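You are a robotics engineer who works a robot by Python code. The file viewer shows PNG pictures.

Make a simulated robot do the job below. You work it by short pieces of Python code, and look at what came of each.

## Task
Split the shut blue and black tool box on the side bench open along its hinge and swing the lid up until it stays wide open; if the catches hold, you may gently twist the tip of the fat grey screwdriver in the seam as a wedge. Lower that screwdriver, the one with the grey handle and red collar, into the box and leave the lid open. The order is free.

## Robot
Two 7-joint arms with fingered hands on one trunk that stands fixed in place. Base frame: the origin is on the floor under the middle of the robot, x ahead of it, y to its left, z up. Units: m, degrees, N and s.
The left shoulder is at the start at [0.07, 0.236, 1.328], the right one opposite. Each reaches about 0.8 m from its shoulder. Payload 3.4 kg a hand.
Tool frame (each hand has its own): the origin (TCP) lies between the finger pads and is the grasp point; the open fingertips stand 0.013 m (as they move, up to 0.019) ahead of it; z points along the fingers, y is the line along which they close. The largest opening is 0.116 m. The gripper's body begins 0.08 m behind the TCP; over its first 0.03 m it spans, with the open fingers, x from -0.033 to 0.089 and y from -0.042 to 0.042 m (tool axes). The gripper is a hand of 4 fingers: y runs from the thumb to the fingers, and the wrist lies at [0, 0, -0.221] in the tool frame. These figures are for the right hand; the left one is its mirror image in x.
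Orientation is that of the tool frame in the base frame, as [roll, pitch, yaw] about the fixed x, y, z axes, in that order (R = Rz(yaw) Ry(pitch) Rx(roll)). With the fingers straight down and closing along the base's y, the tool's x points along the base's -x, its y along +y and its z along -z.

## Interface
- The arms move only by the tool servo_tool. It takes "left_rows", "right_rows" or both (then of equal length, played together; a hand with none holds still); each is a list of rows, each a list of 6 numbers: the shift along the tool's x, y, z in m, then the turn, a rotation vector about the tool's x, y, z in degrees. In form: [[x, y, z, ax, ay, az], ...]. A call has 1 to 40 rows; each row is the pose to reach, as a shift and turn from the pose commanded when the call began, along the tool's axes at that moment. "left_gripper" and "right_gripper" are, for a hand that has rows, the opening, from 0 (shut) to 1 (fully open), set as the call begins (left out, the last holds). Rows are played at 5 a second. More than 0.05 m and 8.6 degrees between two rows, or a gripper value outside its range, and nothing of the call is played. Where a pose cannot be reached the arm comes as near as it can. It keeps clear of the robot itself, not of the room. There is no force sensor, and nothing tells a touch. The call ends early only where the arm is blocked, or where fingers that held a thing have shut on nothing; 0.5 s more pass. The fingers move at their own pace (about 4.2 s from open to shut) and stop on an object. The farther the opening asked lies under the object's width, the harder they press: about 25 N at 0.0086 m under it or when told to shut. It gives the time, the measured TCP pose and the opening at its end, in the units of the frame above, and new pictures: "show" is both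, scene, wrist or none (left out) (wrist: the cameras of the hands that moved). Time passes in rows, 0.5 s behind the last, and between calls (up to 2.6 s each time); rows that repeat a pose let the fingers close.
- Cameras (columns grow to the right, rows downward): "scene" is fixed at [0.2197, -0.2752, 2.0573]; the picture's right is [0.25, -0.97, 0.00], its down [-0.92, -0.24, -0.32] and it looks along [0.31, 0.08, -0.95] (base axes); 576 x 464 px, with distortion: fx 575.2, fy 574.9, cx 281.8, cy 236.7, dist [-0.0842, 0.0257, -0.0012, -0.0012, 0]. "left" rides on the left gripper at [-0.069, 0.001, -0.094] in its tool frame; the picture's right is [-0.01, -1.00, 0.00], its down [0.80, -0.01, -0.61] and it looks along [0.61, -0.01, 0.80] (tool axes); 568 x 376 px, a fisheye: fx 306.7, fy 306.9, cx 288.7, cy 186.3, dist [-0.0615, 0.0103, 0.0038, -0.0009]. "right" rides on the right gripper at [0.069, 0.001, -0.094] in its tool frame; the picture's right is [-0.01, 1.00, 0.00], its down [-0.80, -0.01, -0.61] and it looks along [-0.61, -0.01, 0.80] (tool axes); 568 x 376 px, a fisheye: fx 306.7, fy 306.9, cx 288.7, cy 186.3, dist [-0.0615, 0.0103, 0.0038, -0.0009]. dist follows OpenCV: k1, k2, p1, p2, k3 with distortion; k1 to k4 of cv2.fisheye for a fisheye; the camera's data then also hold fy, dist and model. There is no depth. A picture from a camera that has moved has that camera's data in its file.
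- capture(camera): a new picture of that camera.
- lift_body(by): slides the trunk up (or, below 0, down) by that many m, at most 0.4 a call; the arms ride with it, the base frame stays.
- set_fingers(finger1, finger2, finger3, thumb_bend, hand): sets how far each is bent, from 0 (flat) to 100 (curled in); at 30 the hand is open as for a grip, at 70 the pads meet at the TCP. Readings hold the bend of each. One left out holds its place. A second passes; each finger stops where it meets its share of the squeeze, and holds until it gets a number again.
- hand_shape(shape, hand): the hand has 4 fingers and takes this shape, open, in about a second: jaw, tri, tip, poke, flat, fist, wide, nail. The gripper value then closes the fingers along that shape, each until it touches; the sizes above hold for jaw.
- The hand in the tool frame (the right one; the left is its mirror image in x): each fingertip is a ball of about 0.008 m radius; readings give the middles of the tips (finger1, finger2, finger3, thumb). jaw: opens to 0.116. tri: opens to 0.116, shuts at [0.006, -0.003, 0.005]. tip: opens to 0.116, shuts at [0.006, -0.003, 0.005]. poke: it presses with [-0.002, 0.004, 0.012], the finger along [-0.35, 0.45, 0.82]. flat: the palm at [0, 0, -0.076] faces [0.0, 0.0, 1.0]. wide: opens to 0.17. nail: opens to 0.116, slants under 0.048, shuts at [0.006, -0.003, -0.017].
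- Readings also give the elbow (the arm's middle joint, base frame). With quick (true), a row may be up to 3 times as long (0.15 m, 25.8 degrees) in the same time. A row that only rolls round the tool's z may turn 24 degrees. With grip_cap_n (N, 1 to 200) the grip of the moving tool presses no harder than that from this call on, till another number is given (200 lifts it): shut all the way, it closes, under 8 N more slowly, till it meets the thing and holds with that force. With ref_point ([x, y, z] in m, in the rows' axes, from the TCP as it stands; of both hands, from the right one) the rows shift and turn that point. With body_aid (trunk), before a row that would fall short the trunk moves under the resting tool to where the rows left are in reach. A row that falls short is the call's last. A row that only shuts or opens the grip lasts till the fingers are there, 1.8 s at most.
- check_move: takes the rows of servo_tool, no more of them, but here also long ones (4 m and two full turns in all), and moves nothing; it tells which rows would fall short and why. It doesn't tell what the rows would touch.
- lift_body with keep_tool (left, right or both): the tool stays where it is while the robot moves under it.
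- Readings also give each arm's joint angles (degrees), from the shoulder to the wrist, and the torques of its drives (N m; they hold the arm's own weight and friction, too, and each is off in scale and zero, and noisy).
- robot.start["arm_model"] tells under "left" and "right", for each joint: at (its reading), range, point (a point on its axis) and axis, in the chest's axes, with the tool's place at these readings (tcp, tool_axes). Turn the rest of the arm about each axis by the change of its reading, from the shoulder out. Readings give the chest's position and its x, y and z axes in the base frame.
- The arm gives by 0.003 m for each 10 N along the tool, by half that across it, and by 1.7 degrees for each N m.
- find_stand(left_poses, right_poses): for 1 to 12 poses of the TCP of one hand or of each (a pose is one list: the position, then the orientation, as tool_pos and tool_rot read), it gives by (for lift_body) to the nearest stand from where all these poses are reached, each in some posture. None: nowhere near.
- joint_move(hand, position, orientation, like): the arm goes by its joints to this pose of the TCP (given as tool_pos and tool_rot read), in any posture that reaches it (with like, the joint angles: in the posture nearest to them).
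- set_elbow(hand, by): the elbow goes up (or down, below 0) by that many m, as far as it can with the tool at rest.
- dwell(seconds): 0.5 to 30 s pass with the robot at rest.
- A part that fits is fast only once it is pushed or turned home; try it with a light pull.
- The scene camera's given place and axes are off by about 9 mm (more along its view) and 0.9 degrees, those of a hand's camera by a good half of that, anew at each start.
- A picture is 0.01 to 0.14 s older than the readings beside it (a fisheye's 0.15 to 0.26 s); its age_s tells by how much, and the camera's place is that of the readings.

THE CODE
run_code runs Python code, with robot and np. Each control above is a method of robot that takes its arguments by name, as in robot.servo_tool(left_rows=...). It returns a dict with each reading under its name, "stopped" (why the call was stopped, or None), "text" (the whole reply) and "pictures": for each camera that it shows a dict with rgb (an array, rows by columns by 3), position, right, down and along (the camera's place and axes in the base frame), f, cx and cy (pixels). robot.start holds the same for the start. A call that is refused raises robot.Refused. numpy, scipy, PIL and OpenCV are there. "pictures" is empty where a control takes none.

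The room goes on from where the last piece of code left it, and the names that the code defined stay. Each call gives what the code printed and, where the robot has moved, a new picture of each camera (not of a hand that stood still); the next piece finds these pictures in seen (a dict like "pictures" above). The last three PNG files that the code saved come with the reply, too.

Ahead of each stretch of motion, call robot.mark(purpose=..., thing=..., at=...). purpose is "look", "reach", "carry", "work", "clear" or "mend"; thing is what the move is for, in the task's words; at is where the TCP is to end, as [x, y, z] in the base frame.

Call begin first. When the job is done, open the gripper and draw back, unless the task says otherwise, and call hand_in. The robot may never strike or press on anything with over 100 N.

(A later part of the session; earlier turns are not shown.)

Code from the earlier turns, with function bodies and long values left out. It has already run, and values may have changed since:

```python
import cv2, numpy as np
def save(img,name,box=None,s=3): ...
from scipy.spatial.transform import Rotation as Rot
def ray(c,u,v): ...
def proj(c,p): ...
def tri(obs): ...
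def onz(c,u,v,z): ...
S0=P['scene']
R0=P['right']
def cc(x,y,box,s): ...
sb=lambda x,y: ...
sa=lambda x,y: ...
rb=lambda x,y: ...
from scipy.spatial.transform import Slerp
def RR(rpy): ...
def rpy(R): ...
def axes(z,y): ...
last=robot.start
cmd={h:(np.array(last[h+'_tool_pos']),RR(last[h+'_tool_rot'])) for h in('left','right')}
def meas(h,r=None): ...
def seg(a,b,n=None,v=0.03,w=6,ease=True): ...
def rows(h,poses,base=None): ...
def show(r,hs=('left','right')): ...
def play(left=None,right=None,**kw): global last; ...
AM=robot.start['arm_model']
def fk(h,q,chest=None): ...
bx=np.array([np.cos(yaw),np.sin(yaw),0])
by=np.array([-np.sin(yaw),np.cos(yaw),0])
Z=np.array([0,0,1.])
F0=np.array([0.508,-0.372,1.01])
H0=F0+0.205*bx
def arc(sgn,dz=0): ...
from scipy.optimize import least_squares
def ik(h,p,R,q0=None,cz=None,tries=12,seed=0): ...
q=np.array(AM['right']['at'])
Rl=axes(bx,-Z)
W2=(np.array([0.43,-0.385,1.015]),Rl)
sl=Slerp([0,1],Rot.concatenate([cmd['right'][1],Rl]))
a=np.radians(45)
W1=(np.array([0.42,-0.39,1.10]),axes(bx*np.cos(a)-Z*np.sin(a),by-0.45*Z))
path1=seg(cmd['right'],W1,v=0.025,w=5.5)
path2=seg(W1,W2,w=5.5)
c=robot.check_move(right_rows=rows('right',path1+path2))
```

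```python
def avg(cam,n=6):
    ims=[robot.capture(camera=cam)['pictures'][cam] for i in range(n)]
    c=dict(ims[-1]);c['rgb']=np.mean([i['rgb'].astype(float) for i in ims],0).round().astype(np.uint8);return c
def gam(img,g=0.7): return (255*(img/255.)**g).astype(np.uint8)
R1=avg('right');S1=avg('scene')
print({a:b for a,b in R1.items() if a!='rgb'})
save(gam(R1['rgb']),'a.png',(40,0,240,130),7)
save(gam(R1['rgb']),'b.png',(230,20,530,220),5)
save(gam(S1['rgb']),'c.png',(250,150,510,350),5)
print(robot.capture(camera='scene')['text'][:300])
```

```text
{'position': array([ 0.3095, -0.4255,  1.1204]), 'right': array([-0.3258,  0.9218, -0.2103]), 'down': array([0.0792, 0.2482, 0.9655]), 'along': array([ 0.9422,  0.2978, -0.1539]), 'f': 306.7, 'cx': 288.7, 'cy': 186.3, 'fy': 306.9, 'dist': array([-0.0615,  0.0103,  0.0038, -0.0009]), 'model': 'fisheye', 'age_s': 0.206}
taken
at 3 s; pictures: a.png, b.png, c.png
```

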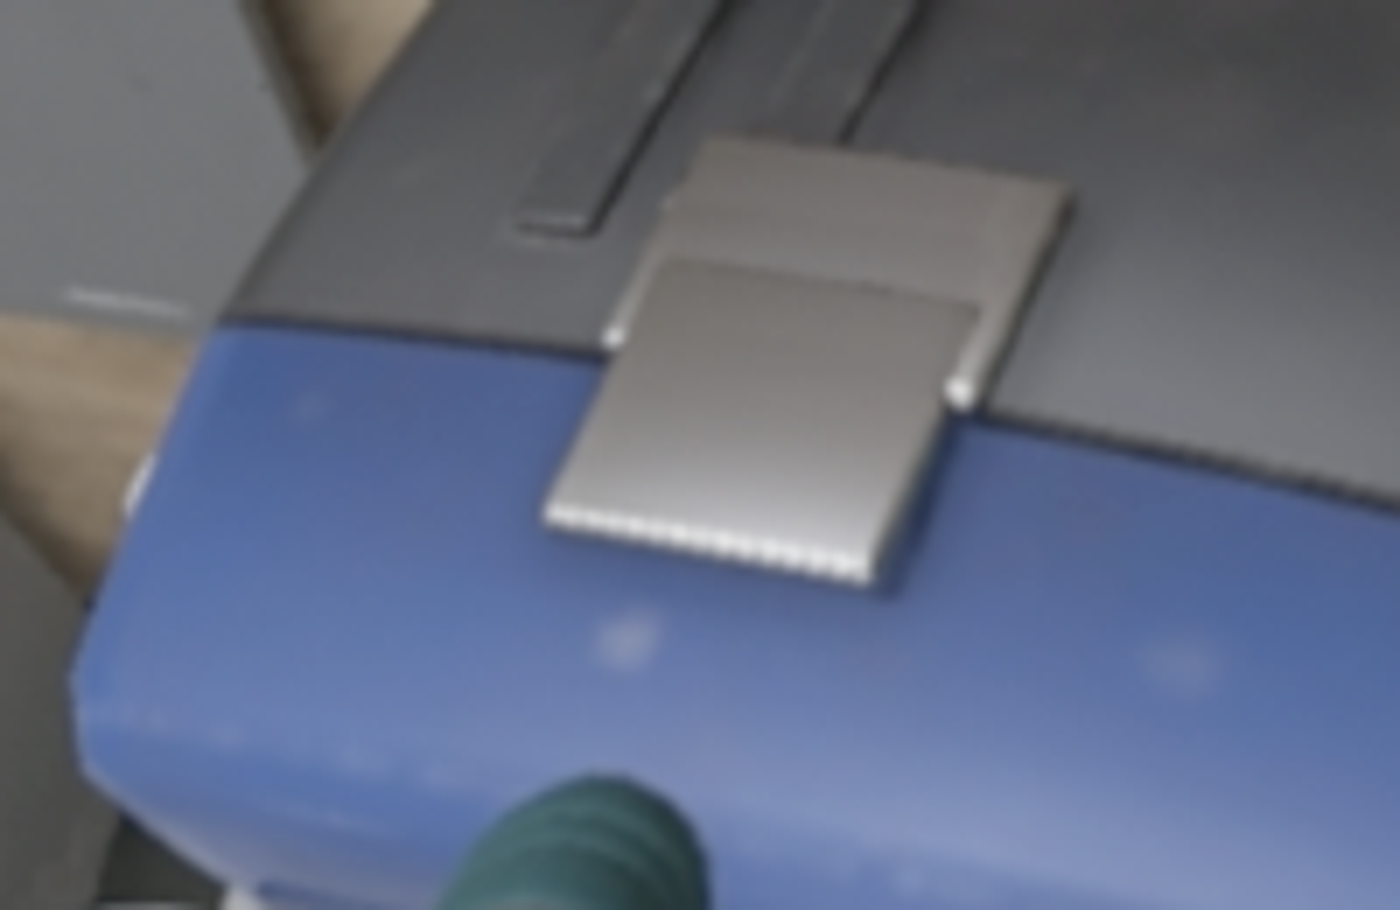

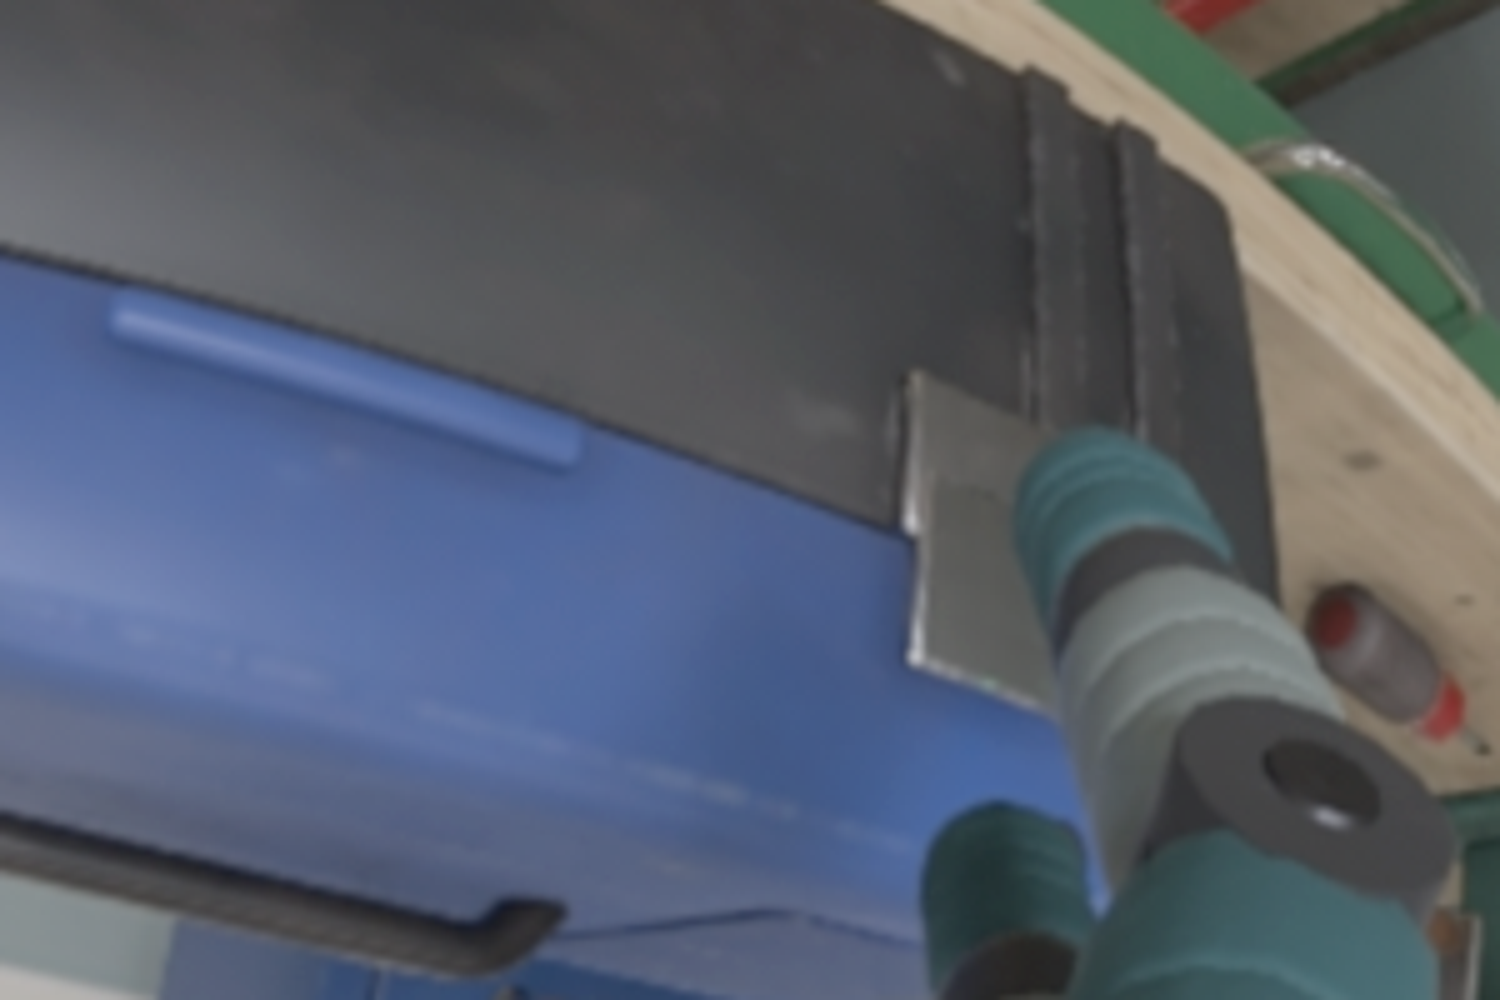

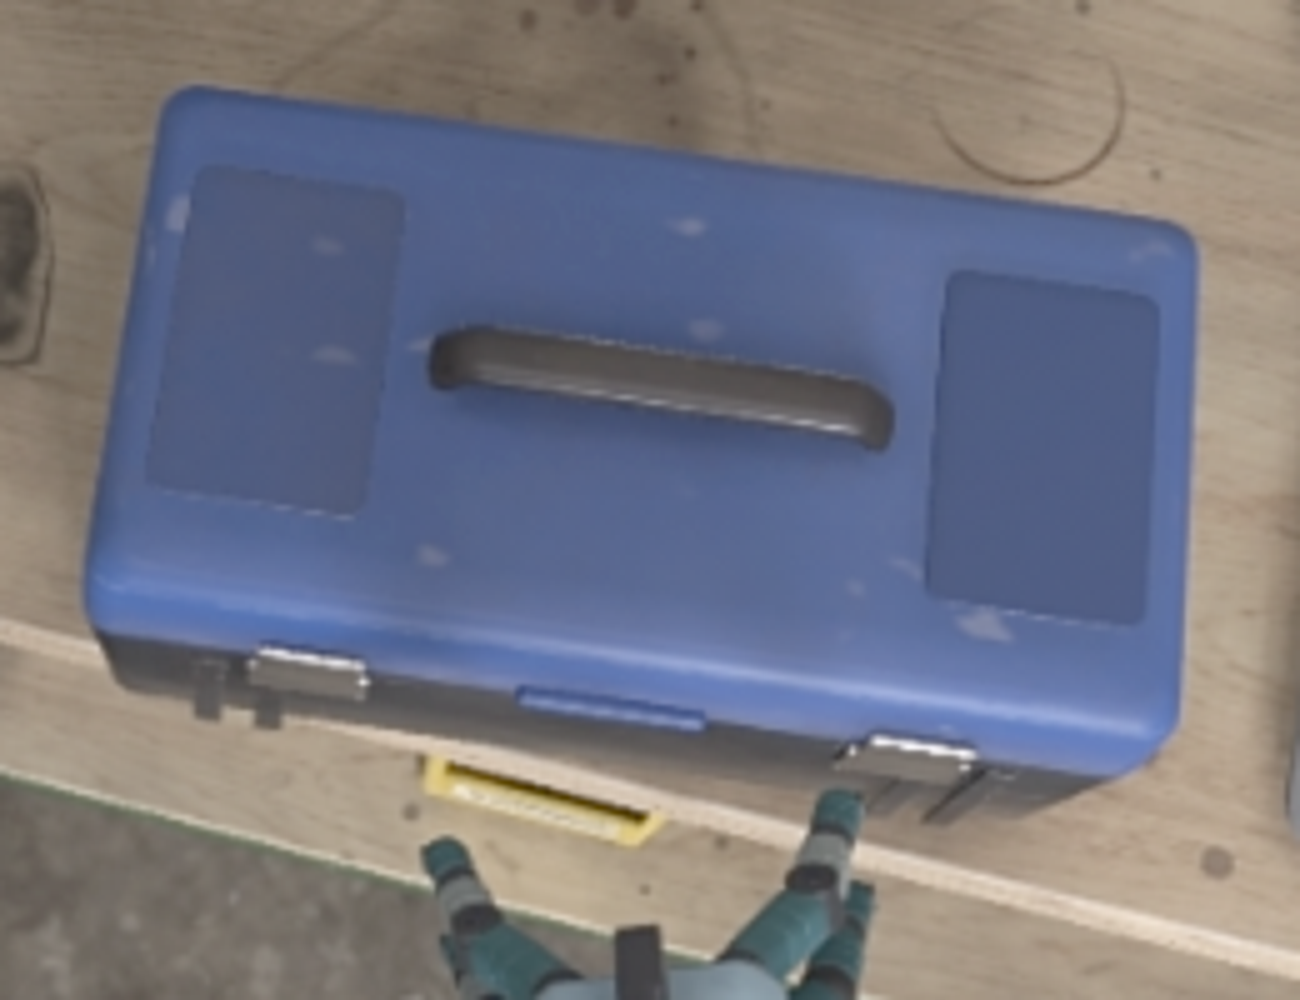

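```python
r1a=lambda x,y:(R1,*cc(x,y,(40,0),7))
r1b=lambda x,y:(R1,*cc(x,y,(230,20),5))
for k,v in {'catchR topR':(r1a(545,518),rb(299,419)),'catchR topL':(r1a(871,576),rb(411,405)),'pinR L':(r1a(958,390),rb(424,373)),'pinR R':(r1a(613,338),rb(305,389)),'catchL topR':(r1b(914,660),rb(998,343)),'lipR':(r1b(112,318),rb(597,361)),'lipL':(r1b(580,450),rb(810,340))}.items(): print(k,*tri(v))
```

```text
catchR topR [ 0.5052 -0.5022  1.0434] [0.0003, 0.0003]
catchR topL [ 0.5017 -0.465   1.0428] [0.0004, 0.0004]
pinR L [ 0.5016 -0.4638  1.0209] [0.0006, 0.0006]
pinR R [ 0.5057 -0.5045  1.0217] [0.0001, 0.0001]
catchL topR [ 0.4812 -0.2792  1.0413] [0.001, 0.001]
lipR [ 0.4944 -0.4065  1.0294] [0.0009, 0.0009]
lipL [ 0.4885 -0.3383  1.0271] [0.0013, 0.0013]
at 3 s; pictures: none, as the robot has not moved
```

```python
yaw=np.radians(6.2);bx=np.array([np.cos(yaw),np.sin(yaw),0]);by=np.array([-np.sin(yaw),np.cos(yaw),0])
Rl=axes(bx,-Z)
W2=(np.array([0.4915,-0.3724,1.024])-0.045*bx,Rl)
path2=seg(cmd['right'],W2,w=6)
c=robot.check_move(right_rows=rows('right',path2));print(c['text'])
if 'every row' in c['text']:
    r=play(right=path2,right_gripper=0.35)
    R2=avg('right');S2=avg('scene');st2=last
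    save(gam(R2['rgb']),'a.png',None,2.5)
```

```text
right hand would fall short: row 7, 8, 9, 10, 11, 12, 13, 14 (row 7: joint 3, 5 at its end (1 is at the shoulder); short by 0.01 m and 9.0 degrees; another posture of the arm reaches the last pose; with body_aid the robot looks for a place from which the rows are in reach)
right fingertips at the last pose, as now bent (base frame): [[0.453, -0.396, 0.959], [0.449, -0.358, 0.959], [0.449, -0.358, 1.091], [0.453, -0.396, 1.091]]
at 3 s; pictures: scene
```

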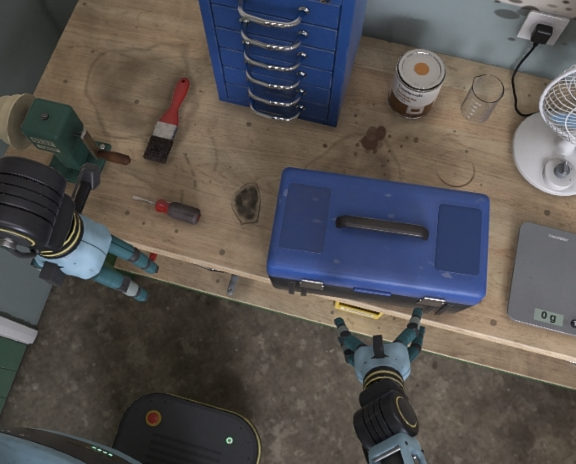

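```python
for e,q in ik('right',*W2,tries=16):
    print(round(e,4),q.round(0),fk('right',q)[2][3])
for n in (10,12,14,16,20):
  for ease in(True,False):
    print(n,ease,robot.check_move(right_rows=rows('right',seg(cmd['right'],W2,n=n,ease=ease)))['text'].split('\n')[0][:150])
```

```text
0.0 [ -40.   31.   13.  110.   12.   18. -159.] [-0.0571 -0.3839  1.134 ]
0.0 [ -43.   43.    7.  110. -134.  -23.   -6.] [-0.0436 -0.4248  1.1632]
0.0 [ 32.  84. -95. 110. -83. -63. -25.] [ 0.0972 -0.5053  1.2796]
0.0001 [ -9. -21.  51. 110. -94.  60. -93.] [ 0.0447 -0.1601  1.0652]
0.0002 [  64.  -21.  129.  110. -148.  113. -123.] [ 0.2973 -0.159   1.1951]
0.0003 [  64.  -21.  129.  110. -148.  113. -123.] [ 0.2974 -0.159   1.1953]
0.0022 [163.  98. 137. 110.  93.  58. 154.] [ 0.0733 -0.5047  1.2693]
0.0022 [-42.  47.   5. 109.  52.  26. 170.] [-0.0354 -0.4362  1.1715]
0.0033 [157.  99. 144. 111.  93.  56. 153.] [ 0.0677 -0.5039  1.2657]
0.004 [  8.  84. -69. 111. -83. -60. -27.] [ 0.0869 -0.5056  1.2765]
0.0127 [-34.  13.  23. 113. -63.  22. -95.] [-0.0573 -0.3081  1.0951]
0.0379 [  89.    4.  145.  112.  162.  113. -153.] [ 0.3411 -0.27    1.3025]
0.0605 [ 162.  103.  145.   93.   62.   53. -170.] [ 0.067  -0.4984  1.2455]
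0.1342 [ 23.  26.   1.   4. 162. -97.  31.] [ 0.1927 -0.3575  1.1146]
0.2127 [ -64.  145.   10.  135. -162.  100. -170.] [ 0.2858 -0.3888  1.4026]
0.4016 [  69.   30. -145.    4. -162.  -53. -170.] [ 0.2898 -0.359   1.219 ]
10 True right hand would fall short: row 5, 6, 7, 8, 9, 10 (row 5: joint 3, 5 at its end (1 is at the shoulder); short by 0.01 m and 9.0 degrees; another post
10 False right hand would fall short: row 5, 6, 7, 8, 9, 10 (row 5: joint 3, 5 at its end (1 is at the shoulder); short by 0.011 m and 9.0 degrees; another pos
12 True right hand would fall short: row 6, 7, 8, 9, 10, 11, 12 (row 6: joint 3, 5 at its end (1 is at the shoulder); short by 0.011 m and 9.0 degrees; anothe
12 False right hand would fall short: row 5, 6, 7, 8, 9, 10, 11, 12 (row 5: joint 3, 5 at its end (1 is at the shoulder); short by 0.004 m and 3.0 degrees; ano
14 True right hand would fall short: row 7, 8, 9, 10, 11, 12, 13, 14 (row 7: joint 3, 5 at its end (1 is at the shoulder); short by 0.01 m and 9.0 degrees; an
14 False right hand would fall short: row 6, 7, 8, 9, 10, 11, 12, 13, 14 (row 6: joint 3, 5 at its end (1 is at the shoulder); short by 0.005 m and 3.0 degrees
16 True right hand would fall short: row 7, 8, 9, 10, 11, 12, 13, 14, 15, 16 (row 7: joint 3, 5 at its end (1 is at the shoulder); short by 0.004 m and 3.0 de
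16 False right hand would fall short: row 7, 8, 9, 10, 11, 12, 13, 14, 15, 16 (row 7: joint 3, 5 at its end (1 is at the shoulder); short by 0.005 m and 4.0 de
20 True right hand would fall short: row 9, 10, 11, 12, 13, 14, 15, 16, 17, 18, 19, 20 (row 9: joint 3, 5 at its end (1 is at the shoulder); short by 0.005 m 
20 False right hand would fall short: row 9, 10, 11, 12, 13, 14, 15, 16, 17, 18, 19, 20 (row 9: joint 3, 5 at its end (1 is at the shoulder); short by 0.006 m
at 3 s; pictures: scene
```

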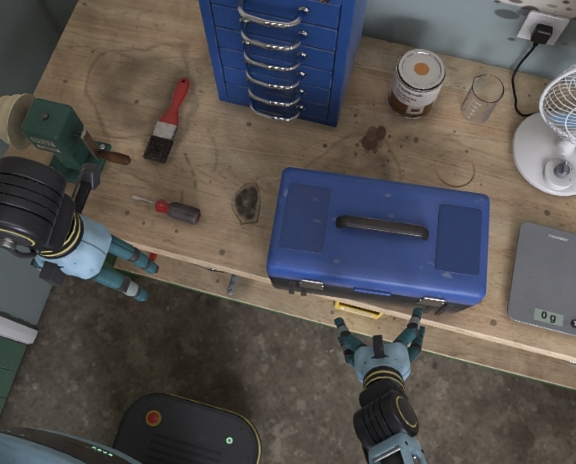

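```python
def bump(poses,rv=None,dp=None):
    n=len(poses);out=[]
    for i,(p,R) in enumerate(poses):
        s=np.sin(np.pi*(i+1)/n)
        out.append((p+(0 if dp is None else s*np.array(dp)),R if rv is None else Rot.from_rotvec(s*np.array(rv),degrees=True)*R))
    return out
L0=np.array([0.4915,-0.3724,1.028])
H0=np.array([0.499,-0.372,1.022])+0.205*bx
def arc2():
    ps=[]
    for th in range(0,111,10):
        t=np.radians(th);a=np.radians(np.interp(th,[0,40,70,110],[0,-10,0,20]))
        ps.append((H0+0.205*(-bx*np.cos(t)+Z*np.sin(t)),axes(bx*np.cos(a)-Z*np.sin(a),-Z)))
    return ps
for yw in(4,8,12,16,20):
    ps=bump(seg(cmd['right'],W2,n=14),rv=[0,0,yw])
    print(yw,robot.check_move(right_rows=rows('right',ps+arc2()))['text'].split('\n')[0][:250])
```

```text
4 right hand would fall short: row 7, 8, 9, 10, 11, 12, 13, 14, 15, 16, 17, 18, 19, 20, 21, 22, 23, 24, 25, 26 (row 7: joint 3, 5 at its end (1 is at the shoulder); short by 0.006 m and 5.0 degrees; another posture of the arm reaches the last pose; wit
8 right hand would fall short: row 8, 9, 10, 11, 12, 13, 14, 15, 16, 17, 18, 19, 20, 21, 22, 23, 24, 25, 26 (row 8: joint 3, 5 at its end (1 is at the shoulder); short by 0.008 m and 8.0 degrees; another posture of the arm reaches the last pose; with b
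12 right hand would fall short: row 8, 9, 10, 11, 12, 13, 14, 15, 16, 17, 18, 19, 20, 21, 22, 23, 24, 25, 26 (row 8: joint 3, 5 at its end (1 is at the shoulder); short by 0.004 m and 4.0 degrees; another posture of the arm reaches the last pose; with b
16 every row is in reach
20 every row is in reach
at 3 s; pictures: scene
```

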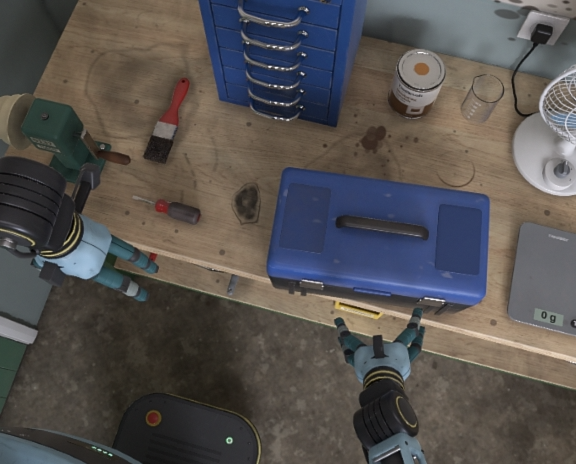

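```python
def steps(h,ps):
    a=[cmd[h]]+ps
    return max(np.linalg.norm(b[0]-c[0]) for b,c in zip(a,a[1:])),max(np.degrees((b[1].inv()*c[1]).magnitude()) for b,c in zip(a,a[1:]))
ps=bump(seg(cmd['right'],W2,n=14),rv=[0,0,19]);print(steps('right',ps))
tips=np.array(last['right_fingertips'])
print(max(((R.apply(tips)+p-L0)@bx).max() for p,R in ps))
r=play(right=ps,right_gripper=0.35)
R2=avg('right');S2=avg('scene');st2=last
save(gam(R2['rgb']),'a.png',None,2.5)
print(last['right_fingertips'])
```

```text
(np.float64(0.007451483429985283), np.float64(7.964781414186924))
-0.02333164667697824
t 7.5 stopped None chest [0.0025, -0.0014, 1.3263]
right [0.4467, -0.3789, 1.0261] [-90.2, -0.3, -83.8] gap 0.0394 bend [56.0, 56.0, 56.0, 56.0] 
   q [75.1, 82.6, -141.0, 110.8, -80.0, -67.8, -25.3] tau [5.0, 2.89, 3.34, 1.8, -0.38, -0.68, 0.01] elbow [0.1175, -0.5052, 1.2931] 
   err [-0.0001 -0.0016  0.0021] [-0.3198  0.1664 -0.0005]
[[0.0183, 0.0276, 0.0052], [-0.0189, 0.0278, 0.0052], [-0.019, -0.0279, 0.0052], [0.019, -0.0278, 0.0055]]
at 7 s; pictures: scene, right, a.png
```

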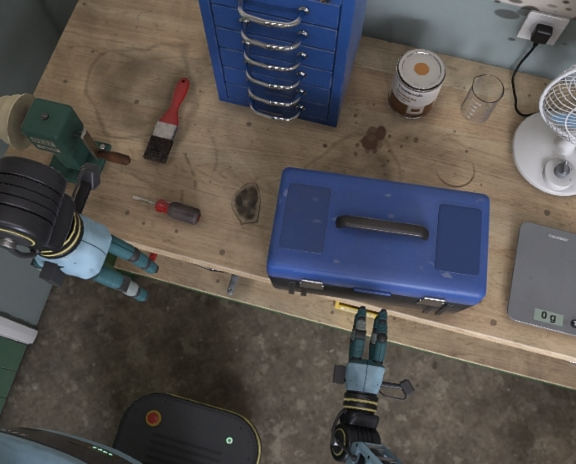

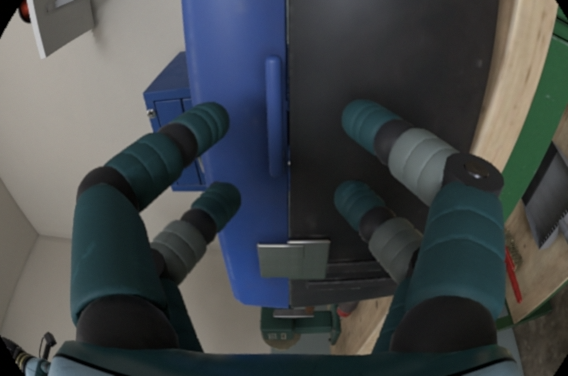

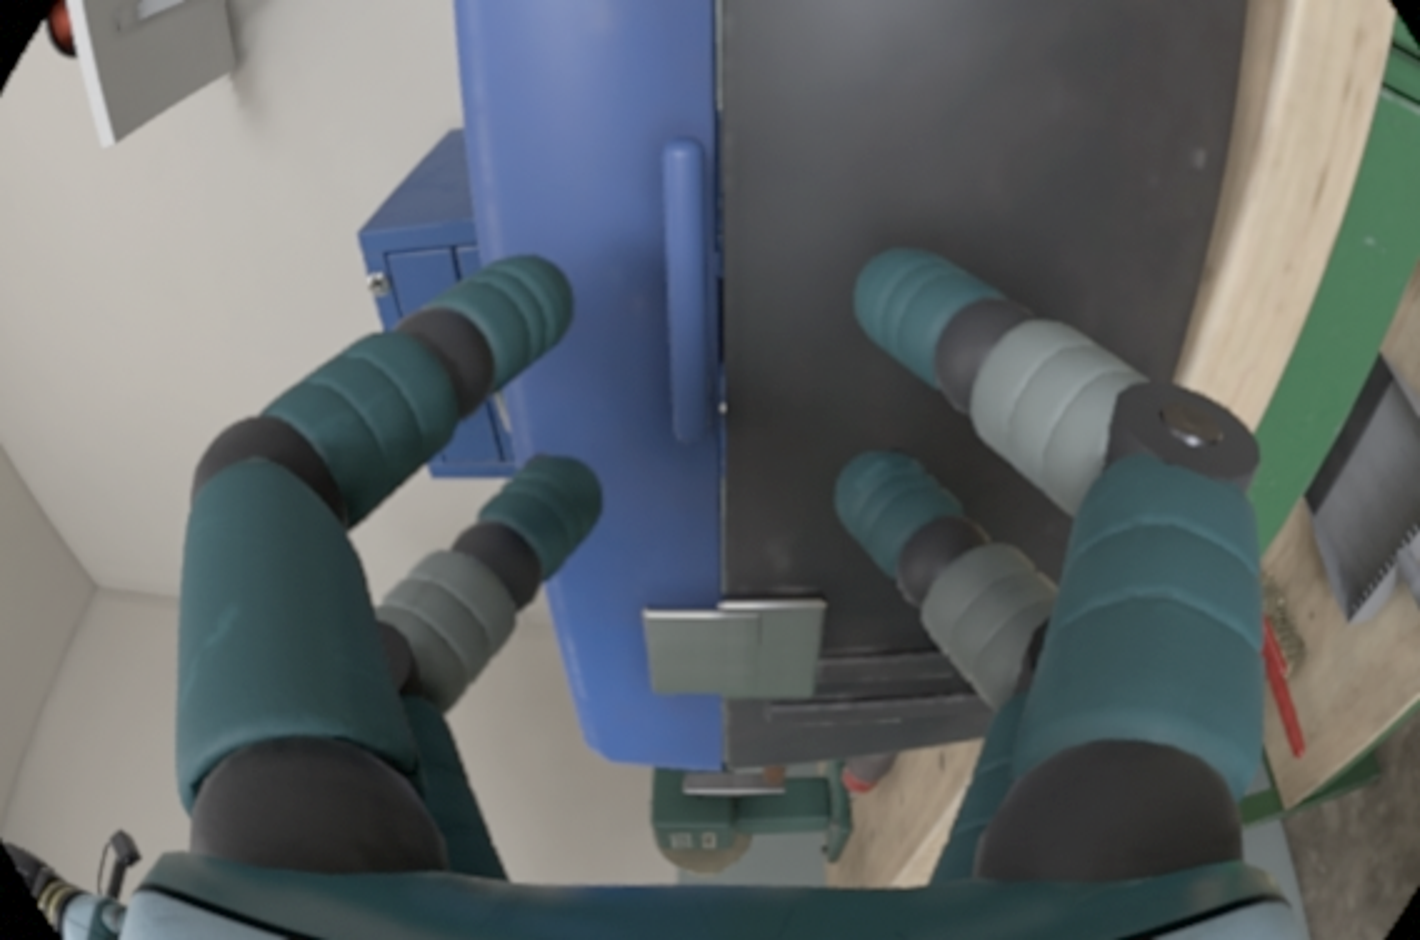

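```python
print({a:b for a,b in R2.items() if a!='rgb'})
save(gam(R2['rgb']),'a.png',(180,30,400,200),6)
save(gam(R2['rgb']),'b.png',(180,170,400,350),6)
save(gam(S2['rgb']),'c.png',(330,270,430,370),10)
```

```text
{'position': array([ 0.361 , -0.4585,  1.026 ]), 'right': array([-0.0032,  0.0041, -1.    ]), 'down': array([-0.6898,  0.724 ,  0.0052]), 'along': array([0.724 , 0.6898, 0.0005]), 'f': 306.7, 'cx': 288.7, 'cy': 186.3, 'fy': 306.9, 'dist': array([-0.0615,  0.0103,  0.0038, -0.0009]), 'model': 'fisheye', 'age_s': 0.216}
at 7 s; pictures: a.png, b.png, c.png
```

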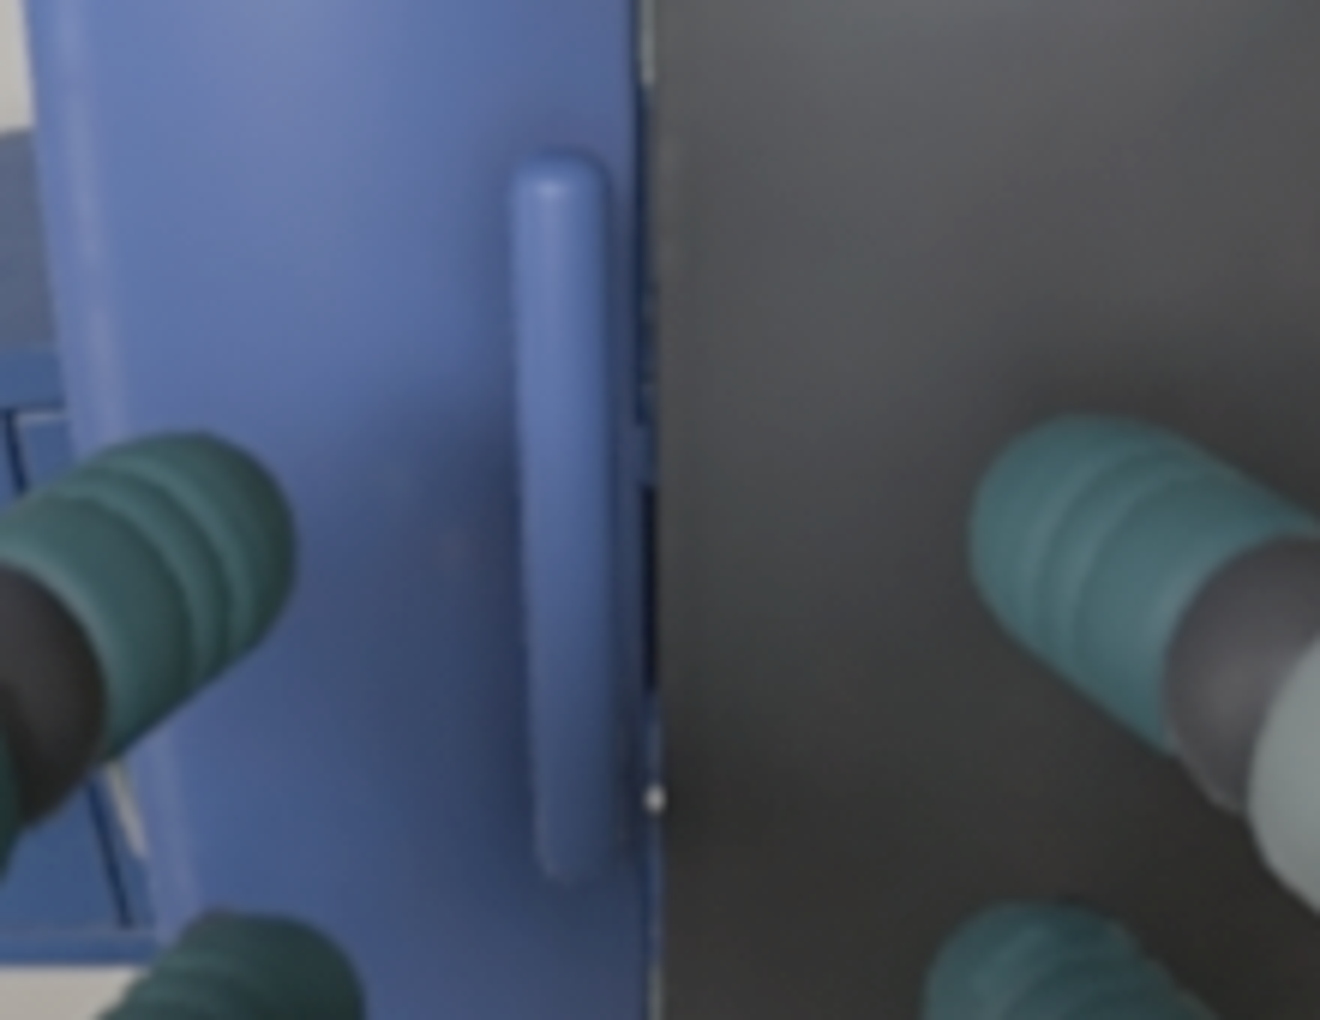

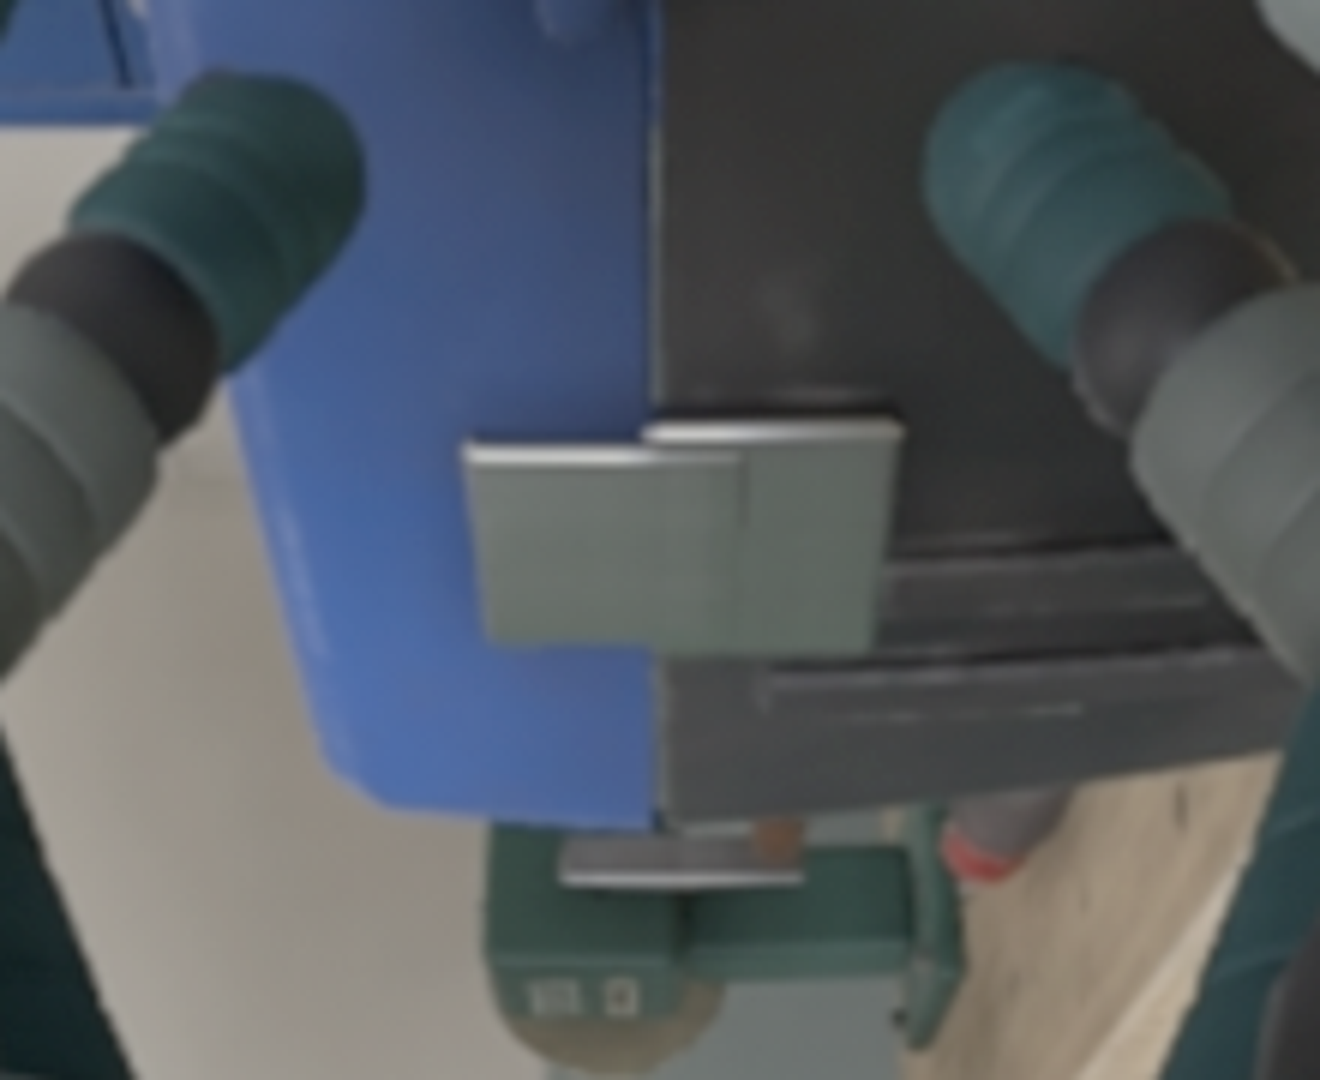

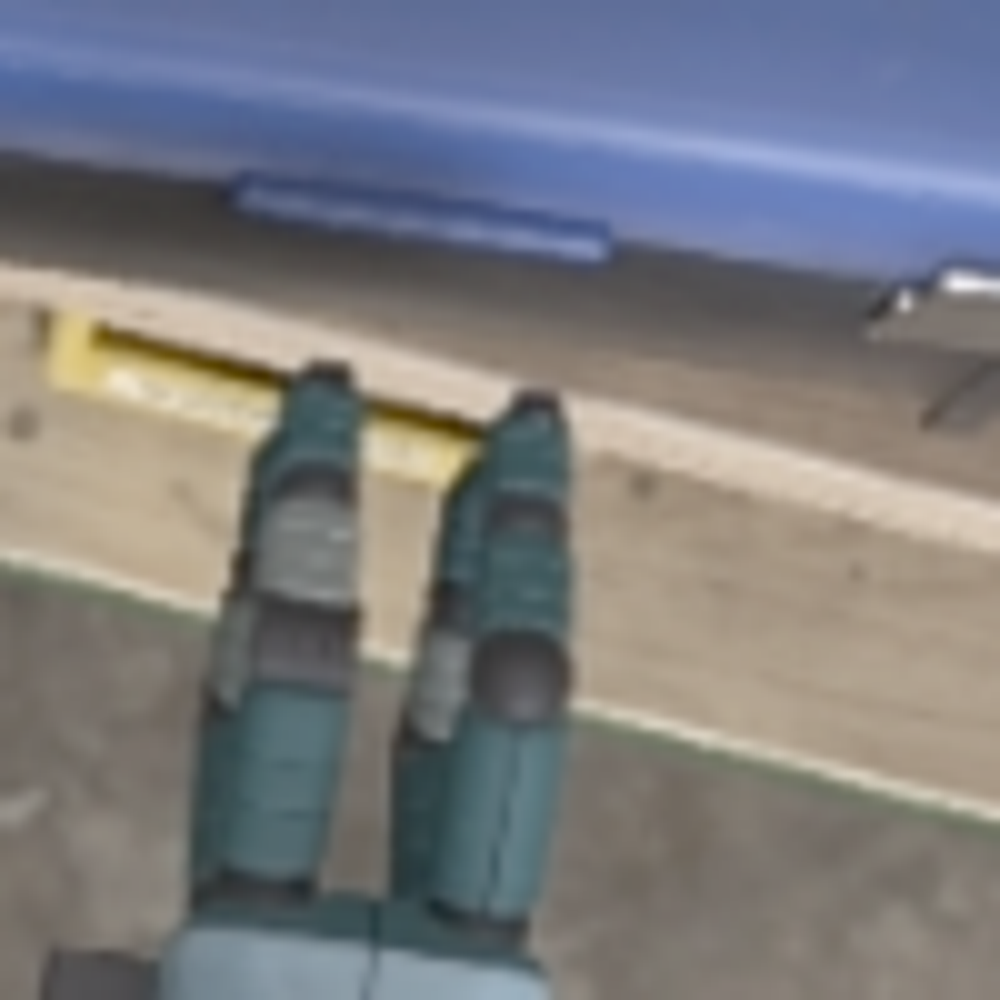

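```python
r2a=lambda x,y:(R2,*cc(x,y,(180,30),6))
r2b=lambda x,y:(R2,*cc(x,y,(180,170),6))
s2c=lambda x,y:(S2,*cc(x,y,(330,270),10))
r0f=lambda x,y:(R0,*cc(x,y,(0,0),2.5));r1f=lambda x,y:(R1,*cc(x,y,(0,0),2.5));r2f=lambda x,y:(R2,*cc(x,y,(0,0),2.5))
ss=lambda x,y:(S0,*cc(x,y,(120,170),12))
for c in(R0,R1,R2):c['cam']='right'
for c in(S0,S1,S2):c['cam']='scene'
OBS={
'spot1':[sb(432,555),rb(963,497)],'spot2':[sb(334,353),rb(1085,662)],'spot3':[sb(327,245),rb(1098,750)],'spot4':[sb(690,227),rb(740,842)],
'spot5':[sb(985,625),rb(333,576)],'spot6':[sb(856,587),rb(480,576)],'spotF':[rb(335,444),r1a(627,640),sb(950,731)],'spotF2':[rb(515,404),r1a(1180,665)],
'spotF3':[r1b(342,456),r2a(455,550)],'spotB':[r1b(828,417),r2b(792,310)],'spotB2':[r1b(950,68),r2f(1198,157)] if False else [],
'cR topR':[r1a(547,518),rb(299,419),sb(974,752)],'cR topL':[r1a(871,576),rb(411,405),sb(872,740)],'pinR L':[r1a(958,390),rb(424,373),sb(852,750)],'pinR R':[r1a(613,338),rb(305,389)],
'cR botL':[r1a(1072,187),rb(437,337),sb(835,767)],
'cL topR':[r1b(914,660),rb(998,343),sb(363,664),r2b(468,455)],'cL topL':[sb(260,652),rb(1108,338),r2b(489,643)],'pinL R':[sb(364,680),rb(976,315),r1b(911,527),r2b(648,434)],
'cL botR':[r1b(917,373),r2b(900,431)],
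'lipR':[r1b(118,318),rb(599,360),sb(702,722),r2a(548,187)],
'panelL fr':[sb(360,517),rb(1045,520)],'panelR bL':[sb(951,268),rb(475,860)],'panelR bR':[sb(1160,295),rb(285,872)],
'knot':[sb(1217,862),rb(79,313)],'knot2':[sa(1367,532),rb(65,764)],'knot3':[sa(555,631),r1b(1362,460)],'knot4':[ss(677,733),r1b(1465,600)],
'sd tip':[ss(152,325),r1b(1484,750),r0f(1291,383)],'sd butt':[ss(945,575),r1b(1333,622)],
'can':[sa(1053,172),r0f(753,766)],'lock':[r1f(735,815),r2f(377,284)],
}
OBS={k:v for k,v in OBS.items() if v}
p2,Rm2=meas('right',st2);ft=np.array(st2['right_fingertips'])
KN=[(r2a(1088,535),p2+Rm2.apply([0.019,0.0278,0.0053])),(r2a(177,550),p2+Rm2.apply([0.019,-0.0278,0.0053])),(r2b(1028,168),p2+Rm2.apply([-0.019,0.0278,0.0053])),(r2b(262,177),p2+Rm2.apply([-0.019,-0.0278,0.0053])),
(s2c(532,440),p2+Rm2.apply(ft[3])),(s2c(322,408),p2+Rm2.apply(ft[2]))]
CAL={'right':np.zeros(6),'scene':np.zeros(6),'left':np.zeros(6)}
def cor(c,cal=None):
    e=(cal or CAL)[c['cam']];M=np.stack([c['right'],c['down'],c['along']],1)
    M2=M@Rot.from_rotvec(e[:3]).as_matrix();d=dict(c)
    d['right'],d['down'],d['along']=M2.T;d['position']=c['position']+M@e[3:];return d
def ba():
    global CAL,PT
    ks=list(OBS);x0=np.r_[np.zeros(18),np.concatenate([tri(OBS[k])[0] for k in ks])]
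    def f(x):
        cal={'right':x[:6],'scene':x[6:12],'left':x[12:18]};cs={};res=[]
        def C(c):
            if id(c) not in cs: cs[id(c)]=cor(c,cal)
            return cs[id(c)]
        for i,k in enumerate(ks):
            for c,u,v in OBS[k]: res+=list((proj(C(c),x[18+3*i:21+3*i])[0]-[u,v])/(0.5 if c['cam']=='scene' else 0.8))
        for (c,u,v),p in KN: res+=list((proj(C(c),p)[0]-[u,v])/(0.7 if c['cam']=='scene' else 1.5))
        return np.r_[res,x[:3]/0.006,x[3:6]/0.003,x[6:9]/0.01,x[9:12]/0.007,x[12:15]/0.006,x[15:18]/0.003]
    r=least_squares(f,x0,loss='soft_l1',x_scale=0.003)
    x=r.x;CAL={'right':x[:6],'scene':x[6:12],'left':x[12:18]};PT={k:x[18+3*i:21+3*i] for i,k in enumerate(ks)}
    for k in CAL:print(k,np.degrees(CAL[k][:3]),CAL[k][3:])
    j=0
    for k in ks:
        n=2*len(OBS[k]);print(k,PT[k],r.fun[j:j+n].round(1));j+=n
    print(r.fun[j:j+2*len(KN)].round(1))
ba()
for k in PT: print(k,np.array([(PT[k]-L0)@bx,(PT[k]-L0)@by,PT[k][2]]))
```

```text
right [ 0.0471 -0.0192  0.0563] [0.0011 0.0052 0.002 ]
scene [-0.304  -0.5367 -0.863 ] [ 0.0048  0.0003 -0.0014]
left [-0.  0.  0.] [0. 0. 0.]
spot1 [ 0.5201 -0.2929  1.0797] [ 0.1 -0.1  0.1 -0.1]
spot2 [ 0.5844 -0.2406  1.0813] [ 0.2 -0.1  0.3 -0.2]
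spot3 [ 0.6238 -0.2277  1.0833] [ 0.1 -0.1  0.2 -0.1]
spot4 [ 0.6671 -0.3551  1.0815] [ 0.2 -0.   0.3 -0.1]
spot5 [ 0.5456 -0.4876  1.0827] [-0.2 -0.1 -0.2 -0. ]
spot6 [ 0.5481 -0.4411  1.0803] [ 0.1  0.   0.1 -0. ]
spotF [ 0.5128 -0.4875  1.0563] [-0.4 -0.5 -0.3 -0.  -0.7 -0.6]
spotF2 [ 0.5058 -0.4303  1.047 ] [-0.1  0.   0.1  0. ]
spotF3 [ 0.4976 -0.3689  1.0424] [-0.3  0.1  0.1  0.2]
spotB [ 0.4899 -0.2956  1.0097] [-1.6  0.5  0.4  0.9]
cR topR [ 0.5096 -0.5004  1.0465] [0.2 0.  0.  0.3 0.2 0.3]
cR topL [ 0.5048 -0.463   1.0466] [-0.3 -0.   0.1 -0.5 -0.3 -0.4]
pinR L [ 0.5053 -0.4617  1.0243] [ 0.4  0.1  0.1 -0.2  0.9  0.1]
pinR R [ 0.5098 -0.5027  1.0248] [-0.1 -0.   0.1  0. ]
cR botL [ 0.5049 -0.4602  0.9968] [-0.7 -0.1  0.4 -0.5 -0.5 -0.5]
cL topR [ 0.4829 -0.2786  1.0469] [-0.9  0.6  0.2 -0.6 -0.5  0.5  0.4 -0.1]
cL topL [ 0.4783 -0.2419  1.0473] [ 0.2 -0.4  0.3 -1.4 -0.1 -0.2]
pinL R [ 0.4835 -0.2811  1.0257] [ 0.4 -0.1  0.  -0.3 -0.8  1.1  0.8  0.9]
cL botR [ 0.4837 -0.2813  0.9968] [-0.3  0.2  0.1  0.2]
lipR [ 0.4979 -0.4034  1.033 ] [ 0.1  0.3  0.4  0.  -0.8  0.6  0.1 -0.6]
panelL fr [ 0.5269 -0.2651  1.0812] [ 0.5 -0.3  0.5 -0.5]
panelR bL [ 0.6775 -0.4523  1.0801] [ 0.5  0.1  0.8 -0.1]
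panelR bR [ 0.6887 -0.5295  1.078 ] [-0.1 -0.1 -0.2 -0. ]
knot [ 0.535  -0.6412  0.8903] [0.1 0.1 0.2 0.1]
knot2 [ 0.8045 -0.7173  0.8981] [-0.1 -0.1 -0.4 -0.1]
knot3 [ 0.5291 -0.0582  0.9002] [-0.2  0.2 -0.3  0.1]
knot4 [0.549  0.0508 0.8998] [-0.2  0.3 -0.6  0.1]
sd tip [0.5934 0.1632 0.9157] [-0.1  0.   0.9  0.1 -1.1  0.6]
sd butt [0.5852 0.0094 0.9169] [ 0.  -0.   0.1 -0. ]
can [ 1.0031 -0.3689  1.0187] [-0.1 -0.  -0.1  0. ]
lock [ 0.8756 -0.1715  1.3102] [-0.7  0.1  0.3  0.6]
[ 0.1 -0.8  0.3 -1.4 -0.1  0.3 -0.4 -0.1  0.3  0.5 -0.1  0.7]
spot1 [0.037  0.0759 1.0797]
spot2 [0.1066 0.121  1.0813]
spot3 [0.1471 0.1295 1.0833]
spot4 [ 0.1764 -0.0018  1.0815]
spot5 [ 0.0414 -0.1203  1.0827]
spot6 [ 0.0488 -0.0744  1.0803]
spotF [ 0.0087 -0.1167  1.0563]
spotF2 [ 0.008  -0.0591  1.047 ]
spotF3 [0.0064 0.0028 1.0424]
spotB [0.0068 0.0765 1.0097]
cR topR [ 0.0042 -0.1292  1.0465]
cR topL [ 0.0035 -0.0915  1.0466]
pinR L [ 0.0041 -0.0903  1.0243]
pinR R [ 0.0041 -0.1315  1.0248]
cR botL [ 0.0039 -0.0888  0.9968]
cL topR [0.0016 0.0942 1.0469]
cL topL [0.001  0.1312 1.0473]
pinL R [0.0019 0.0916 1.0257]
cL botR [0.0021 0.0914 0.9968]
lipR [ 0.003  -0.0315  1.033 ]
panelL fr [0.0468 0.1029 1.0812]
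panelR bL [ 0.1763 -0.0995  1.0801]
panelR bR [ 0.1791 -0.1775  1.078 ]
knot [ 0.0142 -0.272   0.8903]
knot2 [ 0.2739 -0.3767  0.8981]
knot3 [0.0713 0.3083 0.9002]
knot4 [0.1029 0.4145 0.8998]
sd tip [0.1592 0.5215 0.9157]
sd butt [0.1344 0.3694 0.9169]
can [ 0.509  -0.0518  1.0187]
lock [0.4036 0.1583 1.3102]
at 7 s; pictures: none, as the robot has not moved
```

```python
B0=np.array([0.4987,-0.3706,1.0255])
yaw=np.radians(6.85);bx=np.array([np.cos(yaw),np.sin(yaw),0]);by=np.array([-np.sin(yaw),np.cos(yaw),0])
def tob(p): p=np.array(p)-B0;return np.stack([p@bx,p@by,p@Z],-1)
def fromb(x,y,z): return B0+x*bx+y*by+z*Z
Sc=cor(S1)
for nm,x,y,z in[('back',400,112,1.074),('back',1000,195,1.074),('left',128,330,1.074),('right',1192,400,1.074),('front seam',450,676,1.0255),('front seam',780,727,1.0255)]:
    print(nm,tob(onz(Sc,*cc(x,y,(250,150),5),z)))
Rl=axes(bx,-Z)
cmd['right']=meas('right')
T=(fromb(-0.0145,0,0.011),Rl)
r=play(right=seg(cmd['right'],T,n=6),right_gripper=0.19)
R3=avg('right');S3=avg('scene');st3=last
print(last['right_fingertips'],tob(meas('right')[0]))
save(gam(R3['rgb']),'a.png',(130,0,530,350),3.5)
save(gam(S3['rgb']),'c.png',(330,260,430,360),10)
```

```text
back [0.2027 0.1069 0.0485]
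back [ 0.2028 -0.12    0.0485]
left [0.1009 0.1947 0.0485]
right [ 0.1317 -0.1951  0.0485]
front seam [0.0016 0.0598 0.    ]
front seam [ 0.0001 -0.0631  0.    ]
t 9.1 stopped None chest [0.0022, -0.0013, 1.3286]
right [0.4831, -0.37, 1.0354] [-89.7, 0.2, -83.2] gap 0.0217 bend [63.0, 63.0, 62.0, 63.0] 
   q [69.5, 80.4, -129.4, 108.4, -77.5, -62.7, -25.3] tau [5.78, 2.76, 3.87, 1.22, -0.28, -0.7, 0.02] elbow [0.1297, -0.5049, 1.2876] 
   err [-0.0012  0.0023 -0.0011] [ 0.2342 -0.2741 -0.0505]
[[0.0191, 0.019, 0.0046], [-0.019, 0.0192, 0.0051], [-0.0194, -0.0197, 0.0041], [0.0186, -0.0194, 0.0053]] [-0.0154  0.0025  0.0099]
at 9 s; pictures: scene, right, a.png, c.png
```

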